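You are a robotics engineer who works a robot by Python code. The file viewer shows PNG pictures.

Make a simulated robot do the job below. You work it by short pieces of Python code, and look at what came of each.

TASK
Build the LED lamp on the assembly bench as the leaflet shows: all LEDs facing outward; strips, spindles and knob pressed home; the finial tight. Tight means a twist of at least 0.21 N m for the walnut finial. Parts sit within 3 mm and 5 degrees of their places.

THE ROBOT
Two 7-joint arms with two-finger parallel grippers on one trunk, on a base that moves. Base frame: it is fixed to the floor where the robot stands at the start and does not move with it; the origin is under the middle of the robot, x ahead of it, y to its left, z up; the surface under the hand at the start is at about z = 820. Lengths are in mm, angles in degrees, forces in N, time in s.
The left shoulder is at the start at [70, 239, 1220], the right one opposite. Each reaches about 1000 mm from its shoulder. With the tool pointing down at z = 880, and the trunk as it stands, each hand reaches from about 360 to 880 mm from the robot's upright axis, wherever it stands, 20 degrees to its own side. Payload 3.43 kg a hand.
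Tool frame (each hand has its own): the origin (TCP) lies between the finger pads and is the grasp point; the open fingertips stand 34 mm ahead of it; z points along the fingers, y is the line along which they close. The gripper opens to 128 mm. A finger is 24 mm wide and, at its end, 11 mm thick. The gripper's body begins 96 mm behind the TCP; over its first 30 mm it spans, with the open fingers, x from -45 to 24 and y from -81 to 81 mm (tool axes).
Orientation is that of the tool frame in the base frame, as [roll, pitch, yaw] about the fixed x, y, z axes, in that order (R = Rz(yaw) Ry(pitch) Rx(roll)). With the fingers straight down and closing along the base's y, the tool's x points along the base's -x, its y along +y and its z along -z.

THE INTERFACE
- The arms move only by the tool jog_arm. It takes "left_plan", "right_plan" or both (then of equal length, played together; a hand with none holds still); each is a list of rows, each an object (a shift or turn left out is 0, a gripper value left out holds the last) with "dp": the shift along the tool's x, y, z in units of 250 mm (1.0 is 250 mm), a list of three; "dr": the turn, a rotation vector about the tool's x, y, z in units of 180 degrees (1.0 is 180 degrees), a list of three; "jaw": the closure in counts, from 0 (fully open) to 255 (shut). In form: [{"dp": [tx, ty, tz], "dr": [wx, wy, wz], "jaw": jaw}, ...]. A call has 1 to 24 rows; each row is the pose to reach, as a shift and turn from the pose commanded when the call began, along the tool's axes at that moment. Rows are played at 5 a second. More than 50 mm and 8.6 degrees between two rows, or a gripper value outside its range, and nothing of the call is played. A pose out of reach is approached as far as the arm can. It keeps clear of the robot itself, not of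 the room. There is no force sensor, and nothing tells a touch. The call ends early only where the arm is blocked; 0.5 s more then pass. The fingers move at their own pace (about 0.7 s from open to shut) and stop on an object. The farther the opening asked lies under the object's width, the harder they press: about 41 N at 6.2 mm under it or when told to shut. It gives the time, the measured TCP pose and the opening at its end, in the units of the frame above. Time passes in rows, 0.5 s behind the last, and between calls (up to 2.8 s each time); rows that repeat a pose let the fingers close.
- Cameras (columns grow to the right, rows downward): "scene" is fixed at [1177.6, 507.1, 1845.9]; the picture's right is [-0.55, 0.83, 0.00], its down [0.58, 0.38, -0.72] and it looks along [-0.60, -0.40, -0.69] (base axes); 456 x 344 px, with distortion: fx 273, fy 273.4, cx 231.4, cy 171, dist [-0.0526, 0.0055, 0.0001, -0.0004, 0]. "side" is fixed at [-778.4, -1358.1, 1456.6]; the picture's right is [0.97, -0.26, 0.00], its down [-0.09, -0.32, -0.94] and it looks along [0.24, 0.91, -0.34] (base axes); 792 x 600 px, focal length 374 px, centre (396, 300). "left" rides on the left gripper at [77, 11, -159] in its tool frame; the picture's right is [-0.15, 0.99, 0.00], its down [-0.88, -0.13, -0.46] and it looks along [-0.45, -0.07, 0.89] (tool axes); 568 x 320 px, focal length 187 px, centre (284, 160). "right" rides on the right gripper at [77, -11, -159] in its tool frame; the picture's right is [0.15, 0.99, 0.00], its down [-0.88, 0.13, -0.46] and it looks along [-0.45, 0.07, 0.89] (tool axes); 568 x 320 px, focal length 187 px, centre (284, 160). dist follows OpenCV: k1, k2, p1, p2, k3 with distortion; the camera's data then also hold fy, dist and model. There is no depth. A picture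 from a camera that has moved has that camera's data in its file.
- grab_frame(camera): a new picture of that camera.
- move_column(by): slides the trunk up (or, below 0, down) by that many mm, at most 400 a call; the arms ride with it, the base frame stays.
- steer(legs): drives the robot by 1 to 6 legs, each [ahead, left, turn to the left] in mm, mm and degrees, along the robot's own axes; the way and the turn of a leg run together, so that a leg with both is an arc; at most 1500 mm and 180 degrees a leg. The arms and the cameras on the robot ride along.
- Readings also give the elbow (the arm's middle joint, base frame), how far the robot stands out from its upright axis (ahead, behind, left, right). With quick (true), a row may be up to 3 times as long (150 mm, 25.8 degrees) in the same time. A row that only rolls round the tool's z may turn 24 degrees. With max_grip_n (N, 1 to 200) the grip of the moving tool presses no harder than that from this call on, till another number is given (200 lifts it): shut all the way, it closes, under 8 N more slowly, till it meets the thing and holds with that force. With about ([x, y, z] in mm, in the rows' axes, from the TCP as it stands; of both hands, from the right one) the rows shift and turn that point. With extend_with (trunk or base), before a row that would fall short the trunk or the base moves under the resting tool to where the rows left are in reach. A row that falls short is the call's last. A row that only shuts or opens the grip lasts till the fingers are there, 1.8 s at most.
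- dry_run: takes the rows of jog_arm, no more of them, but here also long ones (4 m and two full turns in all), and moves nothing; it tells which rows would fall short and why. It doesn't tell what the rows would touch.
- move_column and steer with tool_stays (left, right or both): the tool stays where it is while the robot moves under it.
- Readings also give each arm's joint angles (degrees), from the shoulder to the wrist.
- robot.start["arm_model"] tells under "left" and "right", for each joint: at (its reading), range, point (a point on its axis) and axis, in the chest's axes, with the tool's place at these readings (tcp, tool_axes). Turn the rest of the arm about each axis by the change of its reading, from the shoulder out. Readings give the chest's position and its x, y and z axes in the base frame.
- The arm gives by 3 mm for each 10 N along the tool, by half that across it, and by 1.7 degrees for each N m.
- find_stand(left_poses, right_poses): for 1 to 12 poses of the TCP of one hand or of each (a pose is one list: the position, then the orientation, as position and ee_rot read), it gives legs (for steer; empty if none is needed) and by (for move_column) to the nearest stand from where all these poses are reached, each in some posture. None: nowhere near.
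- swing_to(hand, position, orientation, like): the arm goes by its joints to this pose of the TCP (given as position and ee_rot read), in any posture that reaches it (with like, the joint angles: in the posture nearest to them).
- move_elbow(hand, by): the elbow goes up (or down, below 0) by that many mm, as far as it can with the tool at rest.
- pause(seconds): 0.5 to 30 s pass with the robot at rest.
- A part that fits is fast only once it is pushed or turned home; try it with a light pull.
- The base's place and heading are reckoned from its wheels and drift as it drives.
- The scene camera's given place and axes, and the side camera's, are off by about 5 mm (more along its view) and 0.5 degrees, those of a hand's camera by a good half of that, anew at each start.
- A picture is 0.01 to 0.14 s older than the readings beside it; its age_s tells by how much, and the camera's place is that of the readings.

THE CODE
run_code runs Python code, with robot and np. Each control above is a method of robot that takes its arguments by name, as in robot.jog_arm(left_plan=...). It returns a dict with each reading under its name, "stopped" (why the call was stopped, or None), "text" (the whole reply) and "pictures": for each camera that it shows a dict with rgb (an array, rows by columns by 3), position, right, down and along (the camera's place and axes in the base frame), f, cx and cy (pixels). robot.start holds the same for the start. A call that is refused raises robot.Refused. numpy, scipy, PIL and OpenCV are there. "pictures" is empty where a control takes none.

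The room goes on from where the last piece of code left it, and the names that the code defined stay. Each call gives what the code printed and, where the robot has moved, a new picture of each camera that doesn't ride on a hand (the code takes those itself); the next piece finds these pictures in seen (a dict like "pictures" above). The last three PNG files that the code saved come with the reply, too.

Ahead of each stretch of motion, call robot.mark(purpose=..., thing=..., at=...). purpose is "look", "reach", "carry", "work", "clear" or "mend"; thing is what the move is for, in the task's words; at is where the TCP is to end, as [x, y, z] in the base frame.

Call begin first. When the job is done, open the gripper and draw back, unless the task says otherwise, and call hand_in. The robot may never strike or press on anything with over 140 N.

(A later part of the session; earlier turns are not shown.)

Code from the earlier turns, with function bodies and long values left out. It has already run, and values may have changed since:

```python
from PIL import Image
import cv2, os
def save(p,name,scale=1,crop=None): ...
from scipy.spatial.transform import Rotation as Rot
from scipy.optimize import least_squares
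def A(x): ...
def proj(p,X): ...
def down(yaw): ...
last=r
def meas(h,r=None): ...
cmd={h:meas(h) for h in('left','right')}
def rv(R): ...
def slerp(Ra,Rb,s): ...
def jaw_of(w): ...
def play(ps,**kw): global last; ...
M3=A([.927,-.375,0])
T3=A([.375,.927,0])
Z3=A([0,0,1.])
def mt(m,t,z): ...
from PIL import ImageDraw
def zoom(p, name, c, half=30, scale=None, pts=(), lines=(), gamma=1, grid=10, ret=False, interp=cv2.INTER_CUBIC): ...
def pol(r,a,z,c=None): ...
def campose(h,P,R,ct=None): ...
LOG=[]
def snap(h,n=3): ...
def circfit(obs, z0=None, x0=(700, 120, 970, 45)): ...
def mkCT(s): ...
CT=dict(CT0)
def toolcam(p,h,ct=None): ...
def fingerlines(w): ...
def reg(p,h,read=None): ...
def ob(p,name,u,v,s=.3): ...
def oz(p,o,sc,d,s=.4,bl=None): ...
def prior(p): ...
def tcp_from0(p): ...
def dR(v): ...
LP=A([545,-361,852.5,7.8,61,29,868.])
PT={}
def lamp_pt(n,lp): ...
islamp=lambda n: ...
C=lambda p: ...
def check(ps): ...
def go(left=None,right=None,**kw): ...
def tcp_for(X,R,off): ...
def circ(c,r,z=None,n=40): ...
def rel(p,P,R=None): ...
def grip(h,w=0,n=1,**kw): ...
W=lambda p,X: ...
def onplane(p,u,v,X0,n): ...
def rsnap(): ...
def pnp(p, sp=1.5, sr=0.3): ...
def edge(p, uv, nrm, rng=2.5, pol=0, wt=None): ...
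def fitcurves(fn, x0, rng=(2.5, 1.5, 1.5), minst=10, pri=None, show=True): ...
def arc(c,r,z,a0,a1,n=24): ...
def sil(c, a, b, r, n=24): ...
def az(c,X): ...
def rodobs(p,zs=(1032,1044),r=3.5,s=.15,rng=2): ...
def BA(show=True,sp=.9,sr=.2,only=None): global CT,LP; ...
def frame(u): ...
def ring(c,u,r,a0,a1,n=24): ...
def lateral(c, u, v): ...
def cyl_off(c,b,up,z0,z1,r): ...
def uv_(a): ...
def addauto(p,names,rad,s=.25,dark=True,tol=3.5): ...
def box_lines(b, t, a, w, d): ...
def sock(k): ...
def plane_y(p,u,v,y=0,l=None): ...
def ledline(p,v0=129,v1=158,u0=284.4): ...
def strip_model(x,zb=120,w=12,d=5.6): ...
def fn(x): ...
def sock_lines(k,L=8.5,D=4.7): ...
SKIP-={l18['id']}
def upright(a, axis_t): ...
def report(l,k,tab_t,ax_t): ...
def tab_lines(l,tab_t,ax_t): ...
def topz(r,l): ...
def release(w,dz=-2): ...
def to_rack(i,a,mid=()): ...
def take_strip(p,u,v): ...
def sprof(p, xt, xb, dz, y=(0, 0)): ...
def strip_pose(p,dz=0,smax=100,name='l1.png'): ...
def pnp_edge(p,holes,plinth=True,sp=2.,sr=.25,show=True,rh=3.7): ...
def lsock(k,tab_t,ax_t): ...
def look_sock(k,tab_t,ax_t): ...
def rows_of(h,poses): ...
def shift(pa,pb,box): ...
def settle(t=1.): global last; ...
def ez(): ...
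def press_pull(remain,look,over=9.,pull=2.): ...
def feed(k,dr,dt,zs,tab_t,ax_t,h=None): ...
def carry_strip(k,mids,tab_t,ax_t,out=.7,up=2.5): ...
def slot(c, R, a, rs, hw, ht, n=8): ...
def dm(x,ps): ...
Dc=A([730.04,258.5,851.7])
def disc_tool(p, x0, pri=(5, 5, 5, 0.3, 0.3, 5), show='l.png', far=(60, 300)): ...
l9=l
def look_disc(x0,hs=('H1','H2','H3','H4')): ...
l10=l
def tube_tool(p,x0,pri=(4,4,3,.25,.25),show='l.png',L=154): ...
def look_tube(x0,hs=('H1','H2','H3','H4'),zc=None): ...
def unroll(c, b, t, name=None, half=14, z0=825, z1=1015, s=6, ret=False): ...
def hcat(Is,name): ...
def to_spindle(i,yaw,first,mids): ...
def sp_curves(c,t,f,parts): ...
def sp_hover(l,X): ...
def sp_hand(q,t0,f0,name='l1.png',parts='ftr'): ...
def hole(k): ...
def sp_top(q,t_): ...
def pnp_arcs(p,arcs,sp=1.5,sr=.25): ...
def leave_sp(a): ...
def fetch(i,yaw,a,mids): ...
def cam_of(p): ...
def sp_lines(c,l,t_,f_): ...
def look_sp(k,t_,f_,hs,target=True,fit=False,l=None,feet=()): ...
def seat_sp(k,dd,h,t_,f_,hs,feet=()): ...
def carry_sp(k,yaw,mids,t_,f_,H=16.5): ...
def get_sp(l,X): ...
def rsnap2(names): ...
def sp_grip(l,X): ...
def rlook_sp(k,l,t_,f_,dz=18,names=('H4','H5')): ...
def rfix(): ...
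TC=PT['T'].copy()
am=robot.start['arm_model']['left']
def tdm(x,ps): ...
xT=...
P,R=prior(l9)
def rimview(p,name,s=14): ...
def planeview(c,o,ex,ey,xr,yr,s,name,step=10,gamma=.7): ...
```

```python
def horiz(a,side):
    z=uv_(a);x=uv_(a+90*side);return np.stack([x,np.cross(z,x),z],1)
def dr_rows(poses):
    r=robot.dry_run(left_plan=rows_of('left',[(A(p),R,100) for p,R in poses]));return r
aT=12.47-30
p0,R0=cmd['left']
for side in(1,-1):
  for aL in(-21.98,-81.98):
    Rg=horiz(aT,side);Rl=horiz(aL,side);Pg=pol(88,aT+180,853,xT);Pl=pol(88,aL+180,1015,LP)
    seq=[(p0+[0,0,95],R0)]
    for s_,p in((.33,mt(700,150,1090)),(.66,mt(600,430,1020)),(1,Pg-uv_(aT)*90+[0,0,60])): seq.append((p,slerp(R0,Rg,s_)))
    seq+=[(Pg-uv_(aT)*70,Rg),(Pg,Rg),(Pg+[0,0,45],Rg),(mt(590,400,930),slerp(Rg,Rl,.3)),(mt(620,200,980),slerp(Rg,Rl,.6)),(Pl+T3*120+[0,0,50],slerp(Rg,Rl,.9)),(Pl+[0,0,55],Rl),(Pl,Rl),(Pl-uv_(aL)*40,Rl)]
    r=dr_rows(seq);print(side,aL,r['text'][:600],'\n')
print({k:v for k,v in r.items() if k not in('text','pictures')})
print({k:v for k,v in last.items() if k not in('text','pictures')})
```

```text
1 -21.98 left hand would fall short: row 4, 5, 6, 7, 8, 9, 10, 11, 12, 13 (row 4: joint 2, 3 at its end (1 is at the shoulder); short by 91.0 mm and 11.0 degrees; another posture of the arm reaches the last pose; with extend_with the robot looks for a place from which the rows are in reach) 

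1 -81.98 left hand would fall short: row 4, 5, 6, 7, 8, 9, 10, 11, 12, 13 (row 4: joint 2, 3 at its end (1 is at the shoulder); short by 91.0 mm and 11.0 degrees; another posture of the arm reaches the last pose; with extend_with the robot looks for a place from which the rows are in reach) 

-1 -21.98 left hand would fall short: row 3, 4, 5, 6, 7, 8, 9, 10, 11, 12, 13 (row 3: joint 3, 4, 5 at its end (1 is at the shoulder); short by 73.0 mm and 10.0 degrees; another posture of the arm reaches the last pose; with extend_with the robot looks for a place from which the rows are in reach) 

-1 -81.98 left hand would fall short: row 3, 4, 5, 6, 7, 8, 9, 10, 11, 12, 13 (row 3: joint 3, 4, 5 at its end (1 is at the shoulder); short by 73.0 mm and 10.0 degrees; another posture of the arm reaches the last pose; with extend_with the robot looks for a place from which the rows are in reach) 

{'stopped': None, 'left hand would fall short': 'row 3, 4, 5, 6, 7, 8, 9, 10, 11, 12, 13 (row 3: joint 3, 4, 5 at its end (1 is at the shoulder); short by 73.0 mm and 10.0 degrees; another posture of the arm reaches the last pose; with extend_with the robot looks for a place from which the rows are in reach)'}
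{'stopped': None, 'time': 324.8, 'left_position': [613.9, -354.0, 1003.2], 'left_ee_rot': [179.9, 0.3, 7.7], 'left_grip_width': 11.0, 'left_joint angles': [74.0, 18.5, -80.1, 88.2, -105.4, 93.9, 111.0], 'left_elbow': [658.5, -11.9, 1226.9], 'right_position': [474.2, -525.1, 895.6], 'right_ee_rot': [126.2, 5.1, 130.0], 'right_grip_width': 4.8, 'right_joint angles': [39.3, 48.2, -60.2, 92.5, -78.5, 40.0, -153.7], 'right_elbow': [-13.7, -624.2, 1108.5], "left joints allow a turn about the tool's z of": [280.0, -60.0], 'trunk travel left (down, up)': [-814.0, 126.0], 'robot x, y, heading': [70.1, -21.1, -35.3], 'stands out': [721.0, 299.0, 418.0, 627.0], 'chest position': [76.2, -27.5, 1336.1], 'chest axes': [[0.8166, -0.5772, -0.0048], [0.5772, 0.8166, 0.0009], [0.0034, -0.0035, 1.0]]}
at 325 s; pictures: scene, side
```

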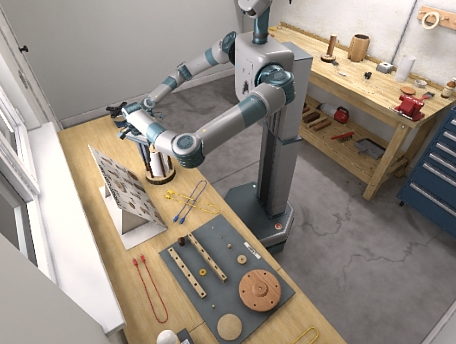

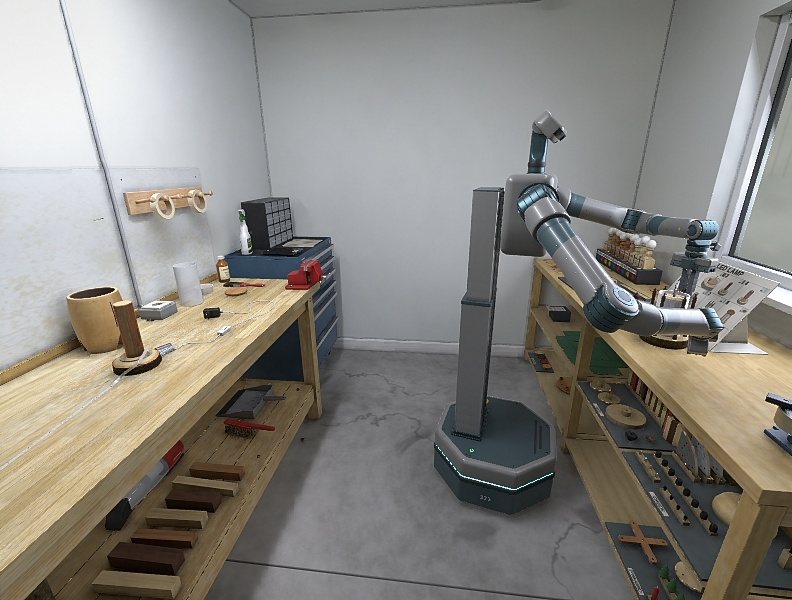

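```python
AM={h:robot.start['arm_model'][h] for h in('left','right')}
def fk(q,h='left',ch=None,pts=False):
    am=AM[h];P=[A(p) for p in am['point']]+[A(am['tcp'])];R=np.eye(3);t=np.zeros(3);out=[]
    for i in range(7):
        out.append(R@P[i]+t);ax=A(am['axis'][i]);Ri=Rot.from_rotvec(ax/np.linalg.norm(ax)*np.radians(q[i]-am['at'][i])).as_matrix()
        t=t+R@(P[i]-Ri@P[i]);R=R@Ri
    cp,cR=(A(last['chest position']),A(last['chest axes']).T) if ch is None else ch
    p=cp+cR@(R@P[7]+t);Rt=cR@R@A(am['tool_axes']).T
    return (p,Rt,[cp+cR@o for o in out]) if pts else (p,Rt)
q0=A(last['left_joint angles']);print(fk(q0,pts=True),meas('left'))
RNG=A(AM['left']['range'])
def ik(p,R,q,qpref=None,wp=.02,ch=None):
    qp=q if qpref is None else qpref
    def f(x):
        a,b=fk(x,ch=ch);return np.r_[a-p,np.degrees(rv(b@R.T))*4,(x-qp)*wp]
    o=least_squares(f,np.clip(q,RNG[:,0]+.1,RNG[:,1]-.1),bounds=(RNG[:,0],RNG[:,1]));return o.x,np.linalg.norm(o.fun[:6])
rng=np.random.default_rng(0)
def sols(p,R,n=25):
    o=[]
    for i in range(n):
        q,e=ik(p,R,rng.uniform(RNG[:,0],RNG[:,1]),wp=.002)
        if e<1: o.append(q)
    for q in sorted(o,key=lambda q:q[2]): print('  ',q.round(0),'elbow',fk(q,pts=True)[2][3].round(0))
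for side in(1,-1):
    print('grasp',side);sols(pol(88,aT+180,853,xT),horiz(aT,side))
    for aL in(-21.98,-81.98): print('lamp',side,aL);sols(pol(88,aL+180,1040,LP),horiz(aL,side),14)
```

```text
(array([ 611.27, -350.43, 1005.81]), array([[ 0.99,  0.14,  0.  ],
       [ 0.14, -0.99, -0.  ],
       [ 0.  ,  0.  , -1.  ]]), [array([ 223.68,   68.35, 1336.53]), array([ 267.6,  130.5, 1336.6]), array([ 386.87,   96.26, 1302.96]), array([ 656.65,  -15.24, 1227.03]), array([ 662.85, -127.64, 1225.85]), array([ 611.12, -350.04, 1241.81]), array([ 611.16, -350.13, 1186.81])]) (array([ 613.9, -354. , 1003.2]), array([[ 0.99,  0.13, -0.  ],
       [ 0.13, -0.99, -0.  ],
       [-0.01,  0.  , -1.  ]]))
grasp 1
   [  36.   67. -147.   79.  127.  109.  -86.] elbow [ 561.  399. 1175.]
   [ -7.  74. -83.  79. -74. -92.  86.] elbow [ 489.  469. 1191.]
   [-38.  69. -38.  79. -88. -78.  84.] elbow [ 424.  500. 1184.]
   [ -47.   40.   16.   79. -135.  -43.   99.] elbow [ 254.  485. 1095.]
   [-47.  40.  16.  79.  44.  43. -80.] elbow [ 252.  484. 1093.]
   [-41.  28.  32.  79.   9.  36. -57.] elbow [ 210.  434. 1038.]
   [-26.  13.  57.  79. -46.  44. -19.] elbow [206. 326. 959.]
   [-13.   7.  75.  79. 109. -59. 172.] elbow [247. 251. 925.]
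   [  2.   6.  96.  79. -92.  78.  -5.] elbow [323. 188. 914.]
   [170. 106. 101.  79. -75. -91.  86.] elbow [ 485.  472. 1191.]
   [170. 106. 101.  79. 105.  91. -94.] elbow [ 485.  472. 1191.]
   [164. 106. 109.  79. -77. -89.  85.] elbow [ 475.  478. 1191.]
   [  12.    8.  110.   79. -105.   91.   -7.] elbow [386. 162. 925.]
   [  32.   21.  139.   79.   43. -115.  158.] elbow [519. 168. 990.]
lamp 1 -21.98
   [ 22.   5. -78. 114. -69. -99. -22.] elbow [408.  41. 941.]
   [ 10.   1. -65. 114. 103.  84. 153.] elbow [325.  65. 916.]
   [  6.  -1. -61. 114. -79. -78. -28.] elbow [294.  69. 912.]
   [ -8. -11. -48. 114.  93.  58. 149.] elbow [180.  68. 921.]
   [ -9. -12. -46. 114.  92.  55. 149.] elbow [166.  66. 924.]
   [-19. -23. -36. 114. -96. -37. -30.] elbow [ 76.  40. 963.]
   [-19. -23. -36. 114. -96. -37. -30.] elbow [ 76.  40. 963.]
   [-19. -23. -36. 114. -96. -37. -30.] elbow [ 76.  40. 963.]
lamp 1 -81.98
   [  84.   35. -144.  126.  116.   70. -137.] elbow [ 692.  116. 1273.]
   [  62.   49. -113.  126.  -65.  -47.   30.] elbow [ 658.  223. 1184.]
   [  57.   50. -106.  126.  -64.  -43.   27.] elbow [ 647.  239. 1166.]
   [ 21.  47. -60. 126. 139.  18. 172.] elbow [ 542.  295. 1050.]
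   [ 21.  47. -60. 126. 139.  18. 172.] elbow [ 542.  295. 1050.]
   [ 13.  42. -48. 126. 164.  14. 143.] elbow [ 502.  296. 1017.]
   [ 13.  42. -48. 126. 164.  14. 143.] elbow [ 502.  296. 1017.]
   [  8.  38. -40. 126.  12. -14. -67.] elbow [470. 292. 994.]
   [   7.   37.  -39.  126. -164.   14.  108.] elbow [464. 291. 990.]
   [  6.  36. -37. 126.  21. -14. -78.] elbow [457. 289. 985.]
   [  -3.  -23.   19.  126. -117.   78.   23.] elbow [184.  -3. 937.]
grasp -1
   [  23.   72. -125.   79.  118.  102.   90.] elbow [ 534.  431. 1185.]
   [  22.   72. -123.   79.  -63. -102.  -90.] elbow [ 532.  434. 1186.]
   [  3.  74. -97.  79. 109.  95.  87.] elbow [ 504.  458. 1190.]
   [-17.  74. -69.  79. 102.  88.  85.] elbow [ 473.  479. 1191.]
   [ -44.   33.   24.   79. -153.  -38.  -70.] elbow [ 226.  460. 1064.]
   [-42.  30.  29.  79.  17.  37. 117.] elbow [ 216.  446. 1049.]
   [-42.  30.  29.  79.  17.  36. 117.] elbow [ 216.  445. 1049.]
   [-39.  26.  35.  79.   2.  35. 128.] elbow [ 205.  422. 1027.]
   [-35.  20.  43.  79. -19.  37. 143.] elbow [198. 386. 998.]
   [-29.  15.  52.  79. 143. -41. -25.] elbow [200. 349. 973.]
   [-13.   7.  75.  79. -71.  59. 172.] elbow [248. 251. 925.]
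   [-11.   7.  78.  79. 105. -62.  -7.] elbow [258. 240. 921.]
   [ -8.   6.  82.  79. 101. -65.  -6.] elbow [271. 227. 918.]
   [ -5.   6.  86.  79.  98. -68.  -6.] elbow [283. 216. 916.]
   [170. 106. 101.  79. 105.  91.  86.] elbow [ 485.  472. 1191.]
   [169. 106. 103.  79. -76. -90. -95.] elbow [ 483.  473. 1191.]
   [ 10.   8. 107.  79.  78. -88.  -6.] elbow [373. 166. 921.]
   [140. 113. 147.  79.  90.  76.  84.] elbow [ 414.  503. 1181.]
lamp -1 -21.98
   [ 31.   6. -87. 114. 117. 110. -18.] elbow [460.  14. 971.]
   [ 22.   5. -78. 114. -70. -99. 157.] elbow [406.  42. 940.]
   [-13. -16. -42. 114.  89.  49. -31.] elbow [131.  59. 935.]
   [-19. -23. -36. 114.  84.  37. -30.] elbow [ 76.  40. 963.]
   [-19. -23. -36. 114.  84.  37. -30.] elbow [ 76.  40. 963.]
   [-19. -23. -36. 114. -96. -37. 150.] elbow [ 76.  40. 963.]
lamp -1 -81.98
   [  75.   43. -130.  126.  -65.  -58. -143.] elbow [ 681.  176. 1230.]
   [  51.   51.  -99.  126.  -63.  -39. -156.] elbow [ 634.  252. 1147.]
   [ 51.  51. -98. 126. 117.  38.  24.] elbow [ 633.  253. 1146.]
   [  31.   50.  -72.  126.  -54.  -25. -172.] elbow [ 578.  286. 1083.]
   [ 13.  42. -48. 126. 164.  14. -37.] elbow [ 502.  296. 1017.]
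   [  5.  36. -36. 126.  24. -15.  98.] elbow [453. 288. 982.]
   [  -1.   26.  -24.  126. -128.   23. -114.] elbow [390. 263. 947.]
   [ -2.  24. -22. 126.  55. -26.  61.] elbow [375. 255. 940.]
   [ -3. -23.  19. 126.  63. -78.  23.] elbow [184.  -3. 937.]
at 325 s; pictures: none, as the robot has not moved
```

```python
side=1;aL=-81.98;Rg=horiz(aT,side);Rl=horiz(aL,side)
Ppre=pol(165,aT+180,856,xT)
qa,e=ik(p0+uv_(8)*3+[0,0,95],R0,q0);print(qa,e)
qpre,e=ik(Ppre,Rg,A([0,74,-90,85,-74,-92,86.]),wp=.05);print(qpre,e)
def show_path(qs):
    for q in qs:
        p,R,o=fk(q,pts=True);print(q.round(0),'tcp m,t,z',np.round([p@M3,p@T3,p[2]]),'zdir',R[:,2].round(2),'wrist',np.round([o[5]@M3,o[5]@T3,o[5][2]]),'elb',np.round([o[3]@M3,o[3]@T3,o[3][2]]))
qs=[qa+(qpre-qa)*s for s in np.linspace(0,1,13)];show_path(qs)
```

```text
[ 81.28  18.39 -76.11  88.7  -98.62 100.71 111.74] 0.0010649090328725898
[  -8.39   73.69  -93.07   81.9   -72.75 -103.37   85.59] 0.009388790117122884
[ 81.  18. -76.  89. -99. 101. 112.] tcp m,t,z [ 705.  -94. 1103.] zdir [-0. -0. -1.] wrist [ 705.  -94. 1339.] elb [ 625.  229. 1281.]
[ 74.  23. -78.  88. -96.  84. 110.] tcp m,t,z [ 702. -107. 1023.] zdir [-0.18 -0.18 -0.97] wrist [ 725.  -52. 1252.] elb [ 613.  266. 1230.]
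[ 66.  28. -79.  88. -94.  67. 107.] tcp m,t,z [ 698. -109.  955.] zdir [-0.28 -0.36 -0.89] wrist [ 728.   -5. 1165.] elb [ 592.  304. 1184.]
[ 59.  32. -80.  87. -92.  50. 105.] tcp m,t,z [697. -96. 893.] zdir [-0.3  -0.53 -0.79] wrist [ 716.   48. 1080.] elb [ 564.  342. 1145.]
[ 51.  37. -82.  86. -90.  33. 103.] tcp m,t,z [698. -66. 838.] zdir [-0.24 -0.68 -0.69] wrist [ 689.  105. 1001.] elb [ 530.  381. 1114.]
[ 44.  41. -83.  86. -88.  16. 101.] tcp m,t,z [696. -15. 787.] zdir [-0.1  -0.79 -0.61] wrist [649. 166. 931.] elb [ 492.  419. 1093.]
[ 36.  46. -85.  85. -86.  -1.  99.] tcp m,t,z [689.  57. 743.] zdir [ 0.09 -0.83 -0.55] wrist [596. 230. 873.] elb [ 452.  456. 1081.]
[ 29.  51. -86.  85. -84. -18.  96.] tcp m,t,z [672. 146. 710.] zdir [ 0.3  -0.81 -0.51] wrist [534. 297. 830.] elb [ 412.  491. 1078.]
[ 21.  55. -87.  84. -81. -35.  94.] tcp m,t,z [642. 249. 693.] zdir [ 0.51 -0.73 -0.46] wrist [467. 364. 802.] elb [ 373.  523. 1085.]
[ 14.  60. -89.  84. -79. -52.  92.] tcp m,t,z [600. 358. 697.] zdir [ 0.69 -0.61 -0.4 ] wrist [396. 431. 791.] elb [ 338.  553. 1101.]
[  7.  64. -90.  83. -77. -69.  90.] tcp m,t,z [548. 465. 726.] zdir [ 0.83 -0.48 -0.3 ] wrist [325. 496. 797.] elb [ 308.  579. 1124.]
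[ -1.  69. -92.  82. -75. -86.  88.] tcp m,t,z [492. 560. 780.] zdir [ 0.92 -0.37 -0.16] wrist [259. 559. 819.] elb [ 284.  601. 1154.]
[  -8.   74.  -93.   82.  -73. -103.   86.] tcp m,t,z [434. 637. 856.] zdir [ 0.95 -0.3  -0.  ] wrist [199. 619. 856.] elb [ 268.  618. 1187.]
at 325 s; pictures: none, as the robot has not moved
```

```python
Pg=pol(88,aT+180,853,xT);Pl=pol(88,aL+180,1015,LP)
tail=[(Ppre,Rg),(Pg,Rg),(Pg+[0,0,50],Rg),(mt(600,430,950),horiz(aT-15,1)),(mt(640,200,1000),horiz(aT-40,1)),(Pl+T3*110+[0,0,60],horiz(aL+8,1)),(Pl+[0,0,55],Rl),(Pl,Rl),(Pl-uv_(aL)*45,Rl)]
def pit(a,pitch,roll=0):
    # fingers pitched from straight down toward azimuth a; camera on the left
    return Rot.from_rotvec(-uv_(a+90)*np.radians(pitch)).as_matrix()@down(a+270+roll)
print(np.abs(pit(aT,90)-Rg).max())
def short(r): return r.get('left hand would fall short',r['text'])[:150]
up0=(p0+uv_(8)*3+[0,0,95],R0)
tests={}
tests['A']=[up0,(mt(660,200,1080),down(225)),(mt(560,560,980),pit(aT,0)),(mt(520,600,930),pit(aT,30)),(mt(470,630,890),pit(aT,60))]
tests['B']=[up0,(mt(700,200,1080),down(225)),(mt(700,560,950),pit(aT,20)),(mt(640,620,930),pit(aT,55)),(mt(540,640,930),pit(aT,85))]
tests['C']=[up0,(mt(700,200,1080),down(225)),(mt(520,480,930),pit(aT,0)),(mt(430,600,870),pit(aT,10)),(mt(420,630,860),pit(aT,50))]
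tests['D']=[up0,(mt(680,150,1060),pit(-80,25,0)),(mt(650,300,1000),pit(-65,60)),(mt(580,480,960),pit(-40,90)),(mt(480,600,900),pit(-22,90))]
tests['E']=[up0,(mt(680,150,1060),pit(-60,10,0)),(mt(680,350,980),pit(-40,40)),(mt(600,520,940),pit(-25,75)),(mt(480,620,900),pit(-20,90))]
tests['F']=[up0,(mt(700,200,1080),down(225)),(mt(620,600,950),pit(20,10,-40)),(mt(560,700,900),pit(20,50,-30)),(mt(470,680,880),pit(0,85,-10))]
for k,s_ in tests.items(): print(k,short(dr_rows(s_+tail)))
```

```text
3.83473404358959e-16
A row 6, 7, 8, 9, 10, 11, 12, 13, 14 (row 6: joint 2, 3 at its end (1 is at the shoulder); short by 31.0 mm and 19.0 degrees; another posture of the arm
B row 6, 7, 8, 9, 10, 11, 12, 13, 14 (row 6: joint 2, 3 at its end (1 is at the shoulder); short by 104.0 mm and 5.0 degrees; another posture of the arm
C row 6, 7, 8, 9, 10, 11, 12, 13, 14 (row 6: joint 2, 3 at its end (1 is at the shoulder); short by 10.0 mm and 26.0 degrees; another posture of the arm
D row 3 (row 3: joint 5 at its end (1 is at the shoulder); short by 21.0 mm and 5.0 degrees; another posture of the arm reaches the last pose; with exte
E row 4, 5, 6, 7, 8, 9, 10, 11, 12, 13, 14 (row 4: joint 5 at its end (1 is at the shoulder); short by 167.0 mm and 34.0 degrees; another posture of the
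F row 5, 6, 7, 8, 9, 10, 11, 12, 13, 14 (row 5: joint 2, 5 at its end (1 is at the shoulder); short by 87.0 mm and 41.0 degrees; another posture of the
at 325 s; pictures: scene, side
```

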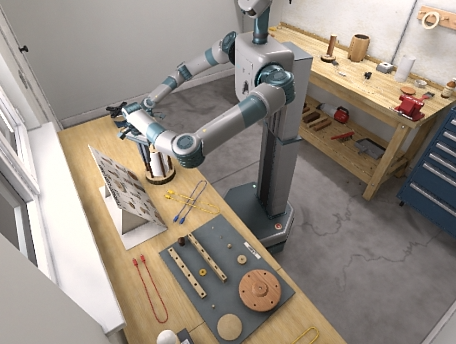

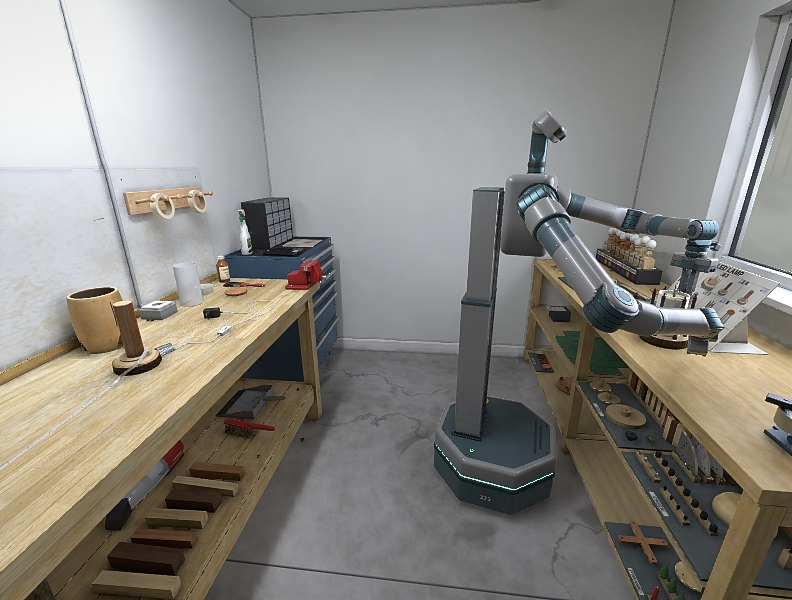

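```python
q=qpre.copy()
for p,R in tail:
    q,e=ik(p,R,q,wp=.05);show_path([q])
from scipy.interpolate import CubicSpline
def jpath(W_,n=14,ts=None):
    W_=A(W_);ts=np.r_[0,np.cumsum(np.linalg.norm(np.diff(W_,axis=0),axis=1))] if ts is None else ts
    return CubicSpline(ts,W_,bc_type='natural')(np.linspace(0,ts[-1],n))
print()
qs=jpath([qa,[72,42,-85,112,-92,45,105],[55,62,-88,116,-85,-10,100],[25,74,-88,104,-77,-62,92],qpre]);show_path(qs)
```

```text
[  -8.   74.  -93.   82.  -73. -103.   86.] tcp m,t,z [434. 637. 856.] zdir [ 0.95 -0.3  -0.  ] wrist [199. 619. 856.] elb [ 268.  618. 1187.]
[ -2.  74. -90.  79. -72. -93.  86.] tcp m,t,z [511. 643. 853.] zdir [ 0.95 -0.3   0.  ] wrist [276. 625. 853.] elb [ 287.  616. 1191.]
[ -2.  81. -90.  88. -73. -94.  84.] tcp m,t,z [511. 643. 903.] zdir [ 0.95 -0.3   0.  ] wrist [276. 625. 903.] elb [ 292.  630. 1241.]
[ 10.  82. -84. 111. -80. -77.  59.] tcp m,t,z [600. 430. 950.] zdir [ 0.84 -0.54  0.  ] wrist [368. 473. 950.] elb [ 314.  626. 1247.]
[ 25.  73. -81. 122. -81. -49.  44.] tcp m,t,z [ 640.  200. 1000.] zdir [ 0.54 -0.84  0.  ] wrist [ 448.  337. 1000.] elb [ 359.  596. 1199.]
[ 38.  66. -84. 134. -65. -37.  24.] tcp m,t,z [ 601.   57. 1075.] zdir [ 0.28 -0.96  0.  ] wrist [ 455.  243. 1075.] elb [ 410.  561. 1179.]
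[ 47.  52. -89. 129. -54. -34.  14.] tcp m,t,z [ 601.  -53. 1070.] zdir [ 0.14 -0.99  0.  ] wrist [ 483.  151. 1070.] elb [ 477.  482. 1138.]
[ 41.  50. -88. 122. -66. -32.  23.] tcp m,t,z [ 601.  -53. 1015.] zdir [ 0.14 -0.99 -0.  ] wrist [ 483.  151. 1015.] elb [ 461.  475. 1109.]
[ 38.  55. -88. 126. -73. -33.  28.] tcp m,t,z [ 578.  -14. 1015.] zdir [ 0.14 -0.99 -0.  ] wrist [ 460.  190. 1015.] elb [ 437.  509. 1124.]

[ 81.  18. -76.  89. -99. 101. 112.] tcp m,t,z [ 705.  -94. 1103.] zdir [-0. -0. -1.] wrist [ 705.  -94. 1339.] elb [ 625.  229. 1281.]
[ 79.  25. -79.  97. -97.  85. 110.] tcp m,t,z [ 688.  -98. 1073.] zdir [-0.1  -0.19 -0.98] wrist [ 692.  -48. 1303.] elb [ 619.  281. 1266.]
[ 77.  32. -82. 104. -95.  69. 108.] tcp m,t,z [ 662. -100. 1055.] zdir [-0.21 -0.37 -0.9 ] wrist [ 674.    0. 1268.] elb [ 606.  331. 1253.]
[ 74.  39. -84. 110. -93.  53. 106.] tcp m,t,z [ 638.  -96. 1048.] zdir [-0.3  -0.54 -0.78] wrist [ 656.   50. 1233.] elb [ 586.  380. 1240.]
[ 70.  46. -86. 114. -91.  36. 104.] tcp m,t,z [ 628.  -85. 1051.] zdir [-0.34 -0.71 -0.62] wrist [ 640.  100. 1196.] elb [ 560.  427. 1228.]
[ 65.  52. -87. 116. -89.  19. 103.] tcp m,t,z [ 638.  -61. 1056.] zdir [-0.28 -0.86 -0.43] wrist [ 624.  152. 1158.] elb [ 528.  471. 1218.]
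[ 60.  58. -88. 117. -87.   2. 101.] tcp m,t,z [ 666.  -15. 1055.] zdir [-0.12 -0.96 -0.26] wrist [ 607.  205. 1116.] elb [ 492.  509. 1210.]
[ 53.  64. -88. 115. -84. -15.  99.] tcp m,t,z [ 697.   55. 1039.] zdir [ 0.12 -0.98 -0.14] wrist [ 585.  260. 1071.] elb [ 454.  541. 1205.]
[ 44.  68. -88. 113. -82. -32.  97.] tcp m,t,z [ 719.  147. 1006.] zdir [ 0.38 -0.92 -0.07] wrist [ 554.  316. 1023.] elb [ 416.  567. 1203.]
[ 35.  72. -88. 109. -79. -48.  94.] tcp m,t,z [716. 255. 960.] zdir [ 0.61 -0.79 -0.06] wrist [512. 373. 974.] elb [ 383.  586. 1203.]
[ 25.  74. -88. 104. -77. -62.  92.] tcp m,t,z [683. 368. 912.] zdir [ 0.79 -0.61 -0.06] wrist [456. 432. 926.] elb [ 353.  599. 1202.]
[ 14.  75. -89.  97. -75. -77.  90.] tcp m,t,z [618. 473. 870.] zdir [ 0.89 -0.45 -0.06] wrist [384. 493. 884.] elb [ 326.  607. 1197.]
[  3.  74. -91.  90. -74. -90.  88.] tcp m,t,z [531. 564. 849.] zdir [ 0.94 -0.34 -0.04] wrist [295. 555. 858.] elb [ 298.  613. 1191.]
[  -8.   74.  -93.   82.  -73. -103.   86.] tcp m,t,z [434. 637. 856.] zdir [ 0.95 -0.3  -0.  ] wrist [199. 619. 856.] elb [ 268.  618. 1187.]
at 325 s; pictures: none, as the robot has not moved
```

```python
def lowest(q):
    p,R=fk(q);Xs=A([[x,y,z] for x in(-12,12) for y in(-32,32) for z in(34,)]+[[x,y,z] for x in(-45,24) for y in(-81,81) for z in(-96,-160)]+[[100,y,-159] for y in(-15,35)])
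    Y=Xs@R.T+p;i=np.argmin(Y[:,2]);return np.round([Y[i]@M3,Y[i]@T3,Y[i][2]])
WQ=[qa,[81,45,-78,113,-96,80,110],[64,68,-85,120,-87,12,101],[36,82,-87,114,-78,-48,90],[6,81,-90,94,-74,-90,86],qpre]
qs=jpath(WQ,15);show_path(qs);print([lowest(q).tolist() for q in qs])
off=p0+uv_(8)*3+[0,0,95]-fk(qa)[0]
seq=[up0]+[fk(q) for q in qs[1:-1]]
print(short(dr_rows(seq+tail)))
```

```text
[ 81.  18. -76.  89. -99. 101. 112.] tcp m,t,z [ 705.  -94. 1103.] zdir [-0. -0. -1.] wrist [ 705.  -94. 1339.] elb [ 625.  229. 1281.]
[ 82.  31. -77. 101. -98.  92. 111.] tcp m,t,z [ 707.  -27. 1110.] zdir [ 0.01 -0.14 -0.99] wrist [ 694.    2. 1344.] elb [ 613.  326. 1289.]
[ 81.  43. -78. 111. -96.  82. 110.] tcp m,t,z [ 691.   22. 1111.] zdir [-0.02 -0.27 -0.96] wrist [ 670.   84. 1337.] elb [ 584.  408. 1293.]
[ 79.  52. -79. 118. -95.  69. 109.] tcp m,t,z [ 670.   41. 1103.] zdir [-0.08 -0.44 -0.9 ] wrist [ 650.  144. 1315.] elb [ 549.  465. 1289.]
[ 76.  58. -81. 121. -92.  52. 107.] tcp m,t,z [ 659.   40. 1096.] zdir [-0.15 -0.61 -0.77] wrist [ 638.  188. 1279.] elb [ 518.  504. 1279.]
[ 71.  63. -83. 121. -90.  33. 104.] tcp m,t,z [ 663.   40. 1092.] zdir [-0.16 -0.78 -0.6 ] wrist [ 629.  225. 1234.] elb [ 489.  531. 1267.]
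[ 65.  67. -85. 120. -87.  15. 101.] tcp m,t,z [ 680.   57. 1087.] zdir [-0.07 -0.91 -0.41] wrist [ 616.  262. 1185.] elb [ 460.  553. 1257.]
[ 58.  72. -86. 119. -85.  -3.  98.] tcp m,t,z [ 700.  100. 1079.] zdir [ 0.09 -0.96 -0.26] wrist [ 595.  302. 1140.] elb [ 429.  575. 1252.]
[ 51.  76. -86. 118. -82. -20.  95.] tcp m,t,z [ 714.  164. 1064.] zdir [ 0.3  -0.94 -0.14] wrist [ 566.  344. 1098.] elb [ 397.  593. 1253.]
[ 43.  80. -87. 117. -80. -36.  92.] tcp m,t,z [ 720.  248. 1041.] zdir [ 0.51 -0.85 -0.08] wrist [ 531.  389. 1060.] elb [ 368.  609. 1258.]
[ 34.  82. -87. 113. -78. -51.  90.] tcp m,t,z [ 709.  345. 1011.] zdir [ 0.71 -0.71 -0.04] wrist [ 492.  438. 1020.] elb [ 345.  619. 1265.]
[ 24.  84. -88. 108. -76. -67.  88.] tcp m,t,z [677. 448. 978.] zdir [ 0.84 -0.54 -0.01] wrist [445. 490. 979.] elb [ 328.  625. 1267.]
[ 14.  83. -89. 100. -75. -81.  87.] tcp m,t,z [620. 537. 943.] zdir [ 0.92 -0.4   0.03] wrist [384. 543. 936.] elb [ 316.  627. 1257.]
[  3.  80. -91.  91. -74. -93.  86.] tcp m,t,z [539. 600. 900.] zdir [ 0.95 -0.32  0.03] wrist [303. 586. 892.] elb [ 299.  625. 1228.]
[  -8.   74.  -93.   82.  -73. -103.   86.] tcp m,t,z [434. 637. 856.] zdir [ 0.95 -0.3  -0.  ] wrist [199. 619. 856.] elb [ 268.  618. 1187.]
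[[699.0, -61.0, 1069.0], [704.0, 3.0, 1072.0], [689.0, 46.0, 1069.0], [668.0, 56.0, 1058.0], [655.0, 44.0, 1048.0], [659.0, 32.0, 1044.0], [678.0, 39.0, 1043.0], [624.0, 188.0, 1026.0], [625.0, 229.0, 999.0], [622.0, 287.0, 969.0], [609.0, 364.0, 933.0], [580.0, 453.0, 895.0], [462.0, 541.0, 854.0], [381.0, 604.0, 811.0], [342.0, 585.0, 775.0]]
every row is in reach
at 325 s; pictures: scene, side
```

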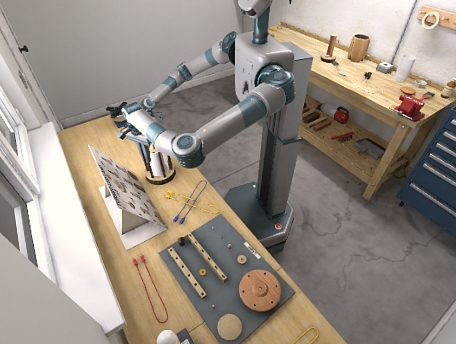

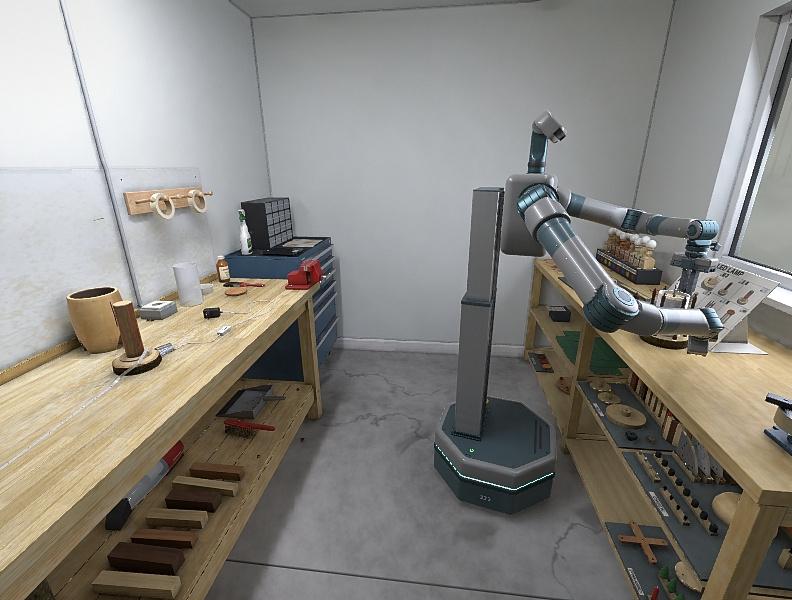

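```python
first=leave_sp(8)
mids=[dict(p=fk(q)[0]+A([2,-3,-2]),R=fk(q)[1],b=30) for q in qs[2:12]]
mids[3]['w']=24
wps=first+mids+[dict(p=mt(572,560,958),R=horiz(aT-4,1),b=50),dict(p=mt(455,630,915),R=Rg,w=30,b=35),dict(p=Ppre,v=25)]
robot.mark(purpose='reach',thing='top disc',at=list(Ppre))
go(left=wps)
l=snap('left');SKIP.add(l['id']);lt0=l;save(l,'full.png',2)
zoom(cam_of(l),'l.png',[xT[0],xT[1],850],(30,75),scale=7,lines=[circ(xT,76.5,859.6),circ(xT,76.5,845.6)])
```

```text
left [ 614.3 -353.4 1004.2] [-179.9    0.1    7.9] w 20.0 err [-0.53 -1.2  -1.68] [ 0.11  0.03 -0.1 ] q [  74.1   18.3  -80.1   88.  -105.3   94.   111. ] elb [ 658.2  -15.6 1229.4]
left [641.3 427.5 855.3] [90.3 -0.2 72.4] w 29.1 err [-0.35 -0.28 -0.7 ] [ 0.28  0.23 -0.07] q [ -54.1   31.4   23.5   83.  -147.2  -44.6  106. ] elb [ 179.6  479.3 1097.5]
l.png origin 250 39 scale 7
at 335 s; pictures: scene, side, full.png, l.png
```

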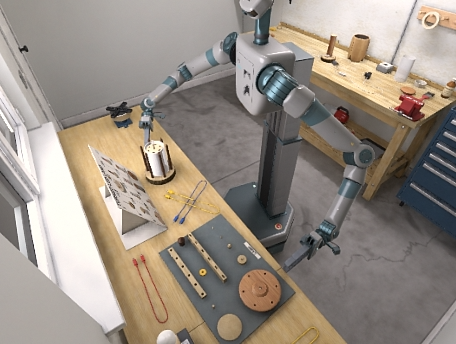

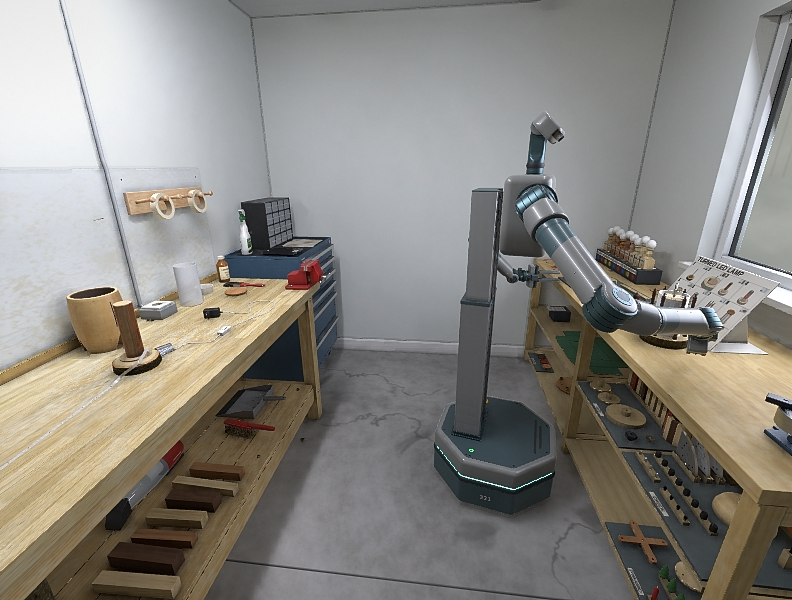

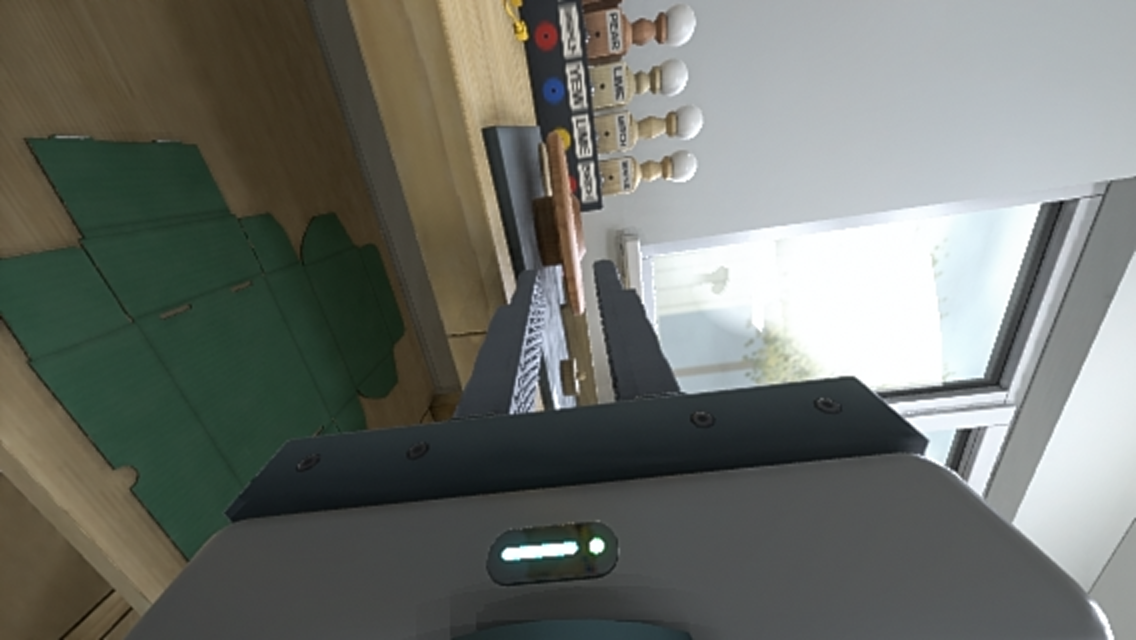

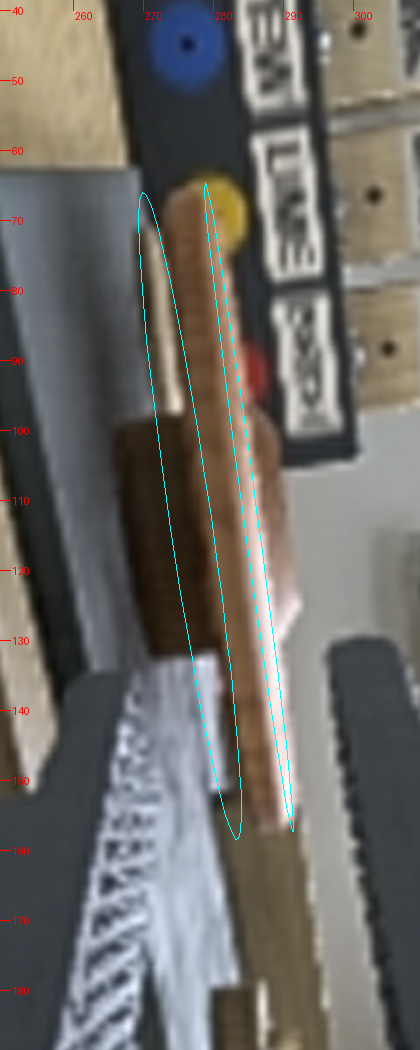

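```python
c=cam_of(l);a=az(c,xT[:3]);print(a,c['position'])
planeview(c,[xT[0],xT[1],0],uv_(a+90),-Z3,(-95,95),(-885,-810),7,'p1.png',gamma=.6)
planeview(c,pol(76,a,0,xT),uv_(a+90),-Z3,(-60,60),(-885,-810),10,'p2.png',gamma=.6)
```

```text
148.97512551152926 [513.01 550.08 866.86]
at 335 s; pictures: p1.png, p2.png
```

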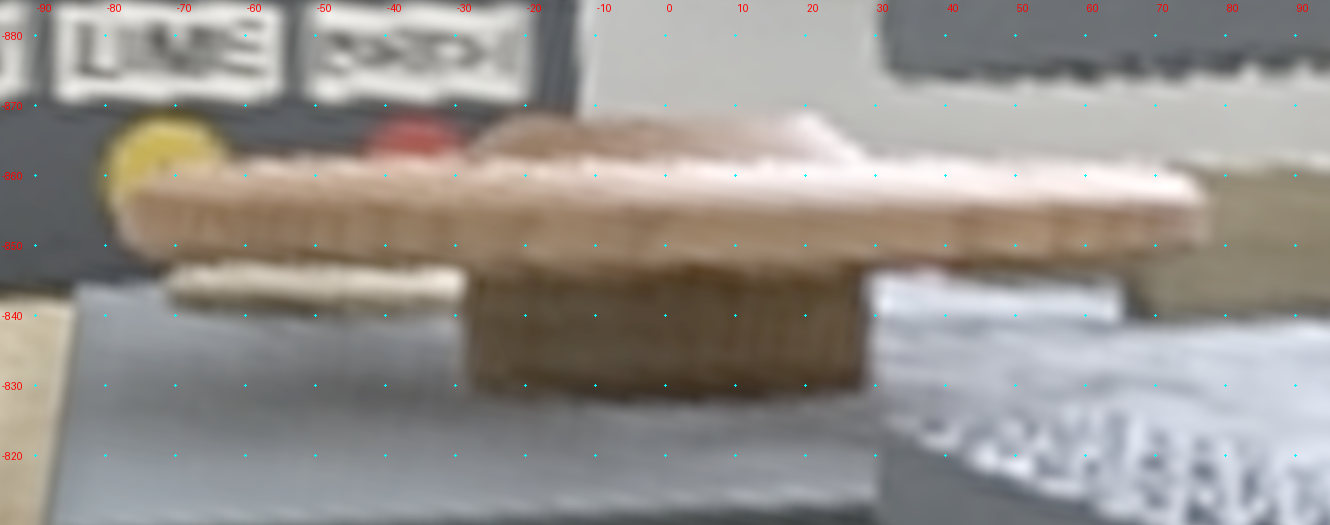

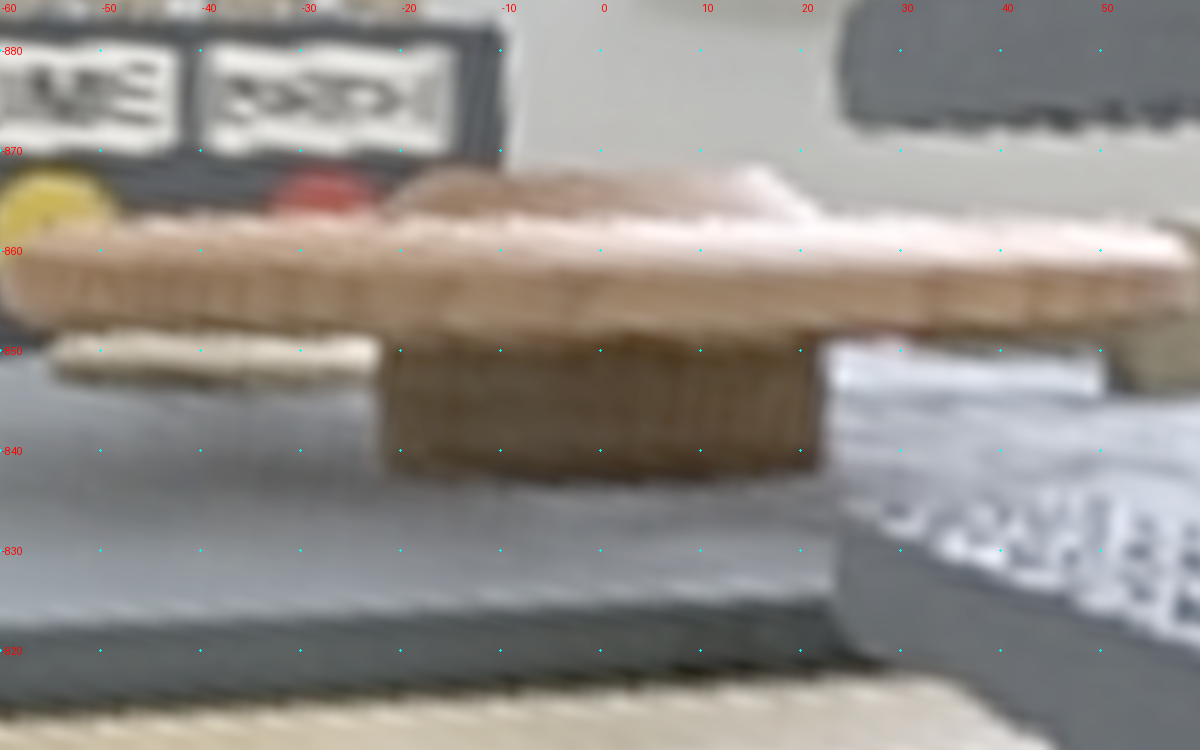

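```python
P1=pol(117,aT+180,856.2,xT)+[.7,1,0]
robot.mark(purpose='reach',thing='top disc',at=list(pol(87,aT+180,855,xT)))
go(left=[dict(p=P1,w=19,v=16)])
l=snap('left');SKIP.add(l['id']);lt1=l;tc=toolcam(l,'left',CT);P,R=prior(l);Xc=R.T@([xT[0],xT[1],853.6]-P);print(Xc,l['w'])
def edge_views(tc,Xc):
    v=tc['position']-Xc;v[1]=0;v/=np.linalg.norm(v);w=np.cross([0,1,0],v)
    planeview(tc,[Xc[0],0,Xc[2]],w,[0,-1,0],(-95,95),(-30,40),7,'p1.png',gamma=.6)
    planeview(tc,A([Xc[0],0,Xc[2]])+v*75,w,[0,-1,0],(-65,65),(-30,40),10,'p2.png',gamma=.6)
edge_views(tc,Xc)
```

```text
left [687.4 413.8 855.3] [90.4  0.  72.3] w 19.2 err [-0.72 -0.52 -0.9 ] [ 0.12  0.38 -0.17] q [ -50.2   35.1   21.7   81.9 -143.7  -41.6  104.1] elb [ 215.3  482.3 1090.6]
[ -0.71  -2.56 116.86] 19.2
at 337 s; pictures: scene, side, p1.png, p2.png
```

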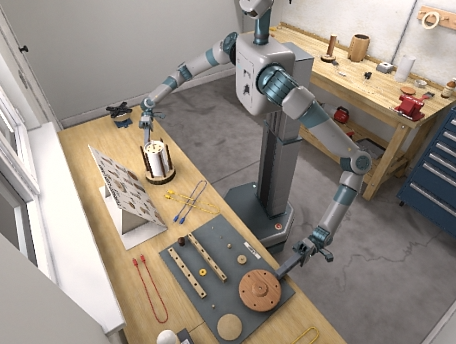

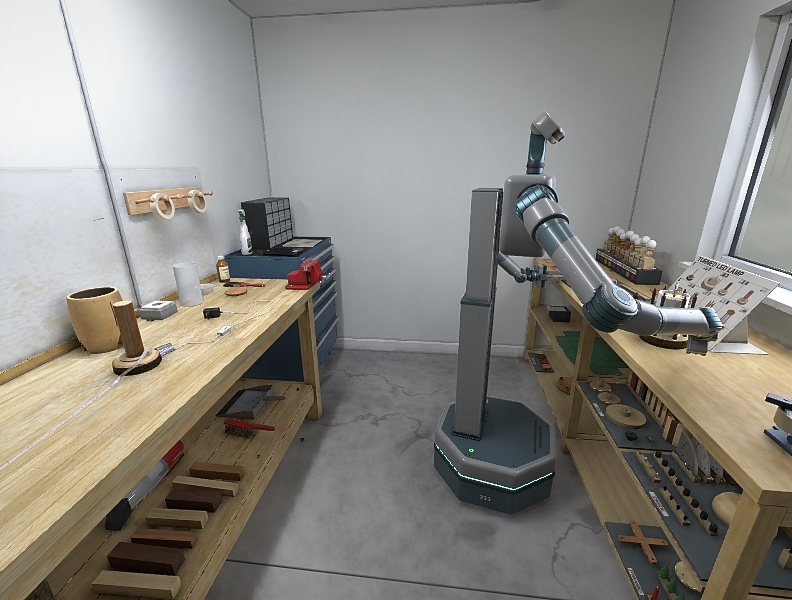

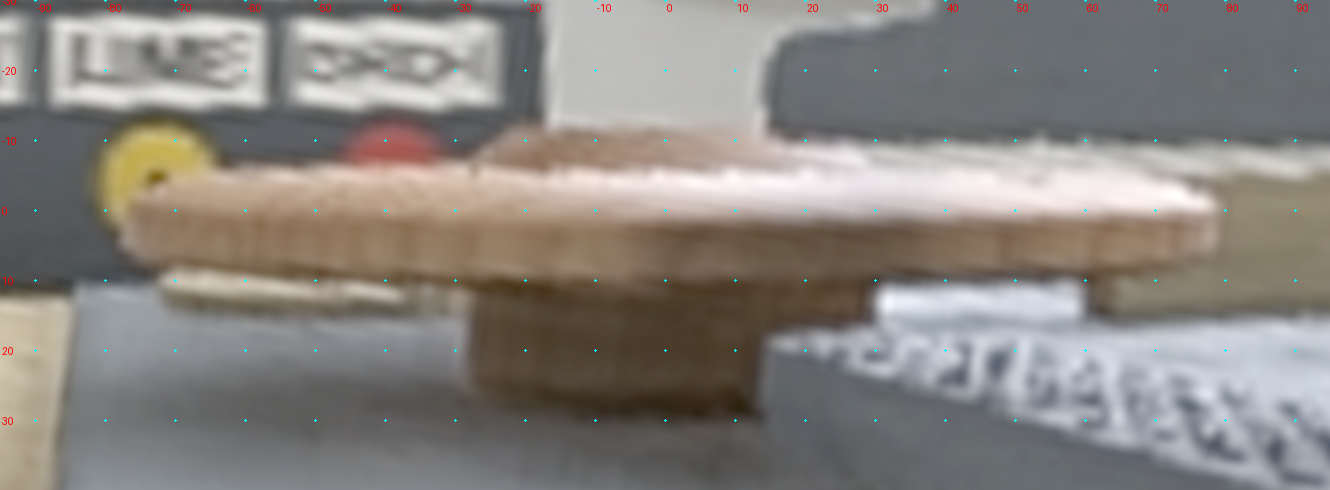

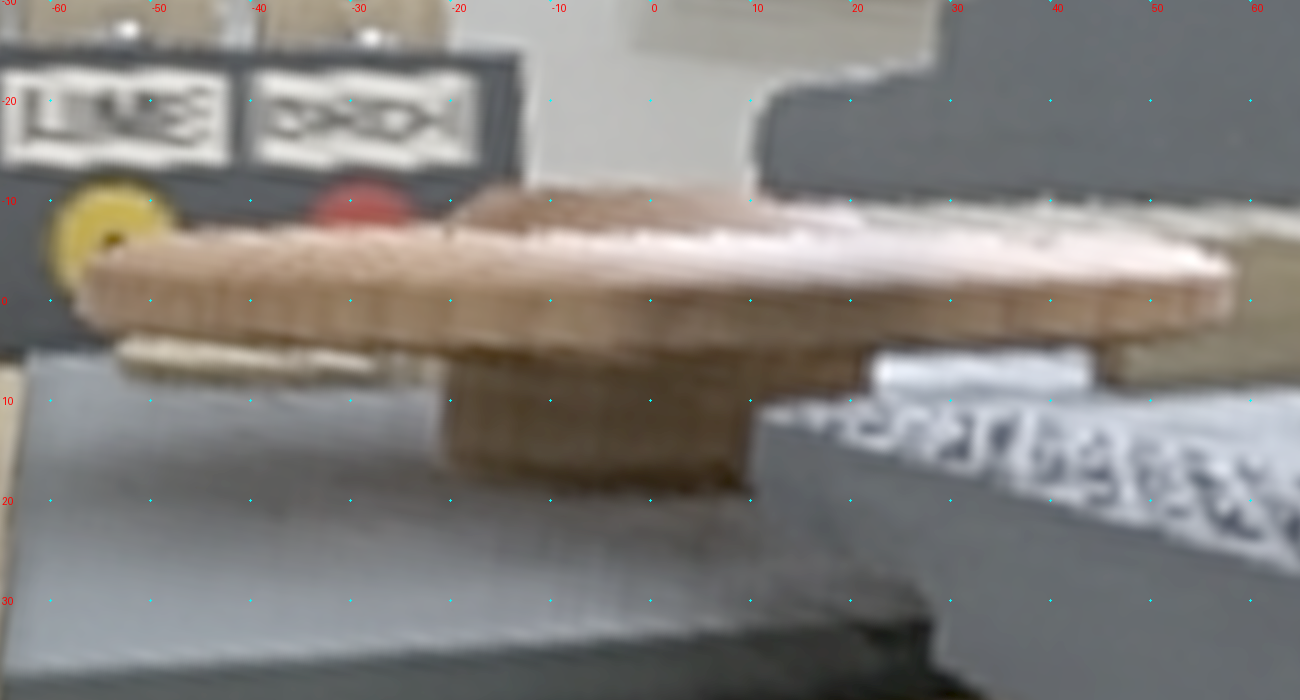

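```python
p0,R0=cmd['left'];Pg=p0+uv_(aT)*30+[0,0,0]
go(left=[dict(p=Pg,v=8)])
play({'left':[(Pg-[0,0,.6],R0,jaw_of(15.5)),(Pg-[0,0,1.2],R0,jaw_of(12)),(Pg-[0,0,1.2],R0,255)]})
l=snap('left');SKIP.add(l['id']);lt2=l;tc=toolcam(l,'left',CT);P,R=prior(l);Xc=R.T@([xT[0],xT[1],853.6]-P);print(Xc,l['w'])
edge_views(tc,Xc)
```

```text
left [714.8 404.7 856.2] [90.4  0.  72.3] w 19.2 err [-1.93 -0.59  0.  ] [ 0.12  0.38 -0.17] q [ -47.4   37.4   19.8   80.7 -141.1  -40.1  102.5] elb [ 241.1  484.2 1087.4]
left [715.9 404.6 855.1] [90.2  0.1 72.3] w 10.8 err [-0.83 -0.69  0.1 ] [-0.03  0.22 -0.17] q [ -47.1   37.5   19.5   80.1 -141.1  -40.8  102.8] elb [ 241.4  482.8 1083.9]
[-0.69 -1.9  86.77] 10.8
at 339 s; pictures: scene, side, p1.png, p2.png
```

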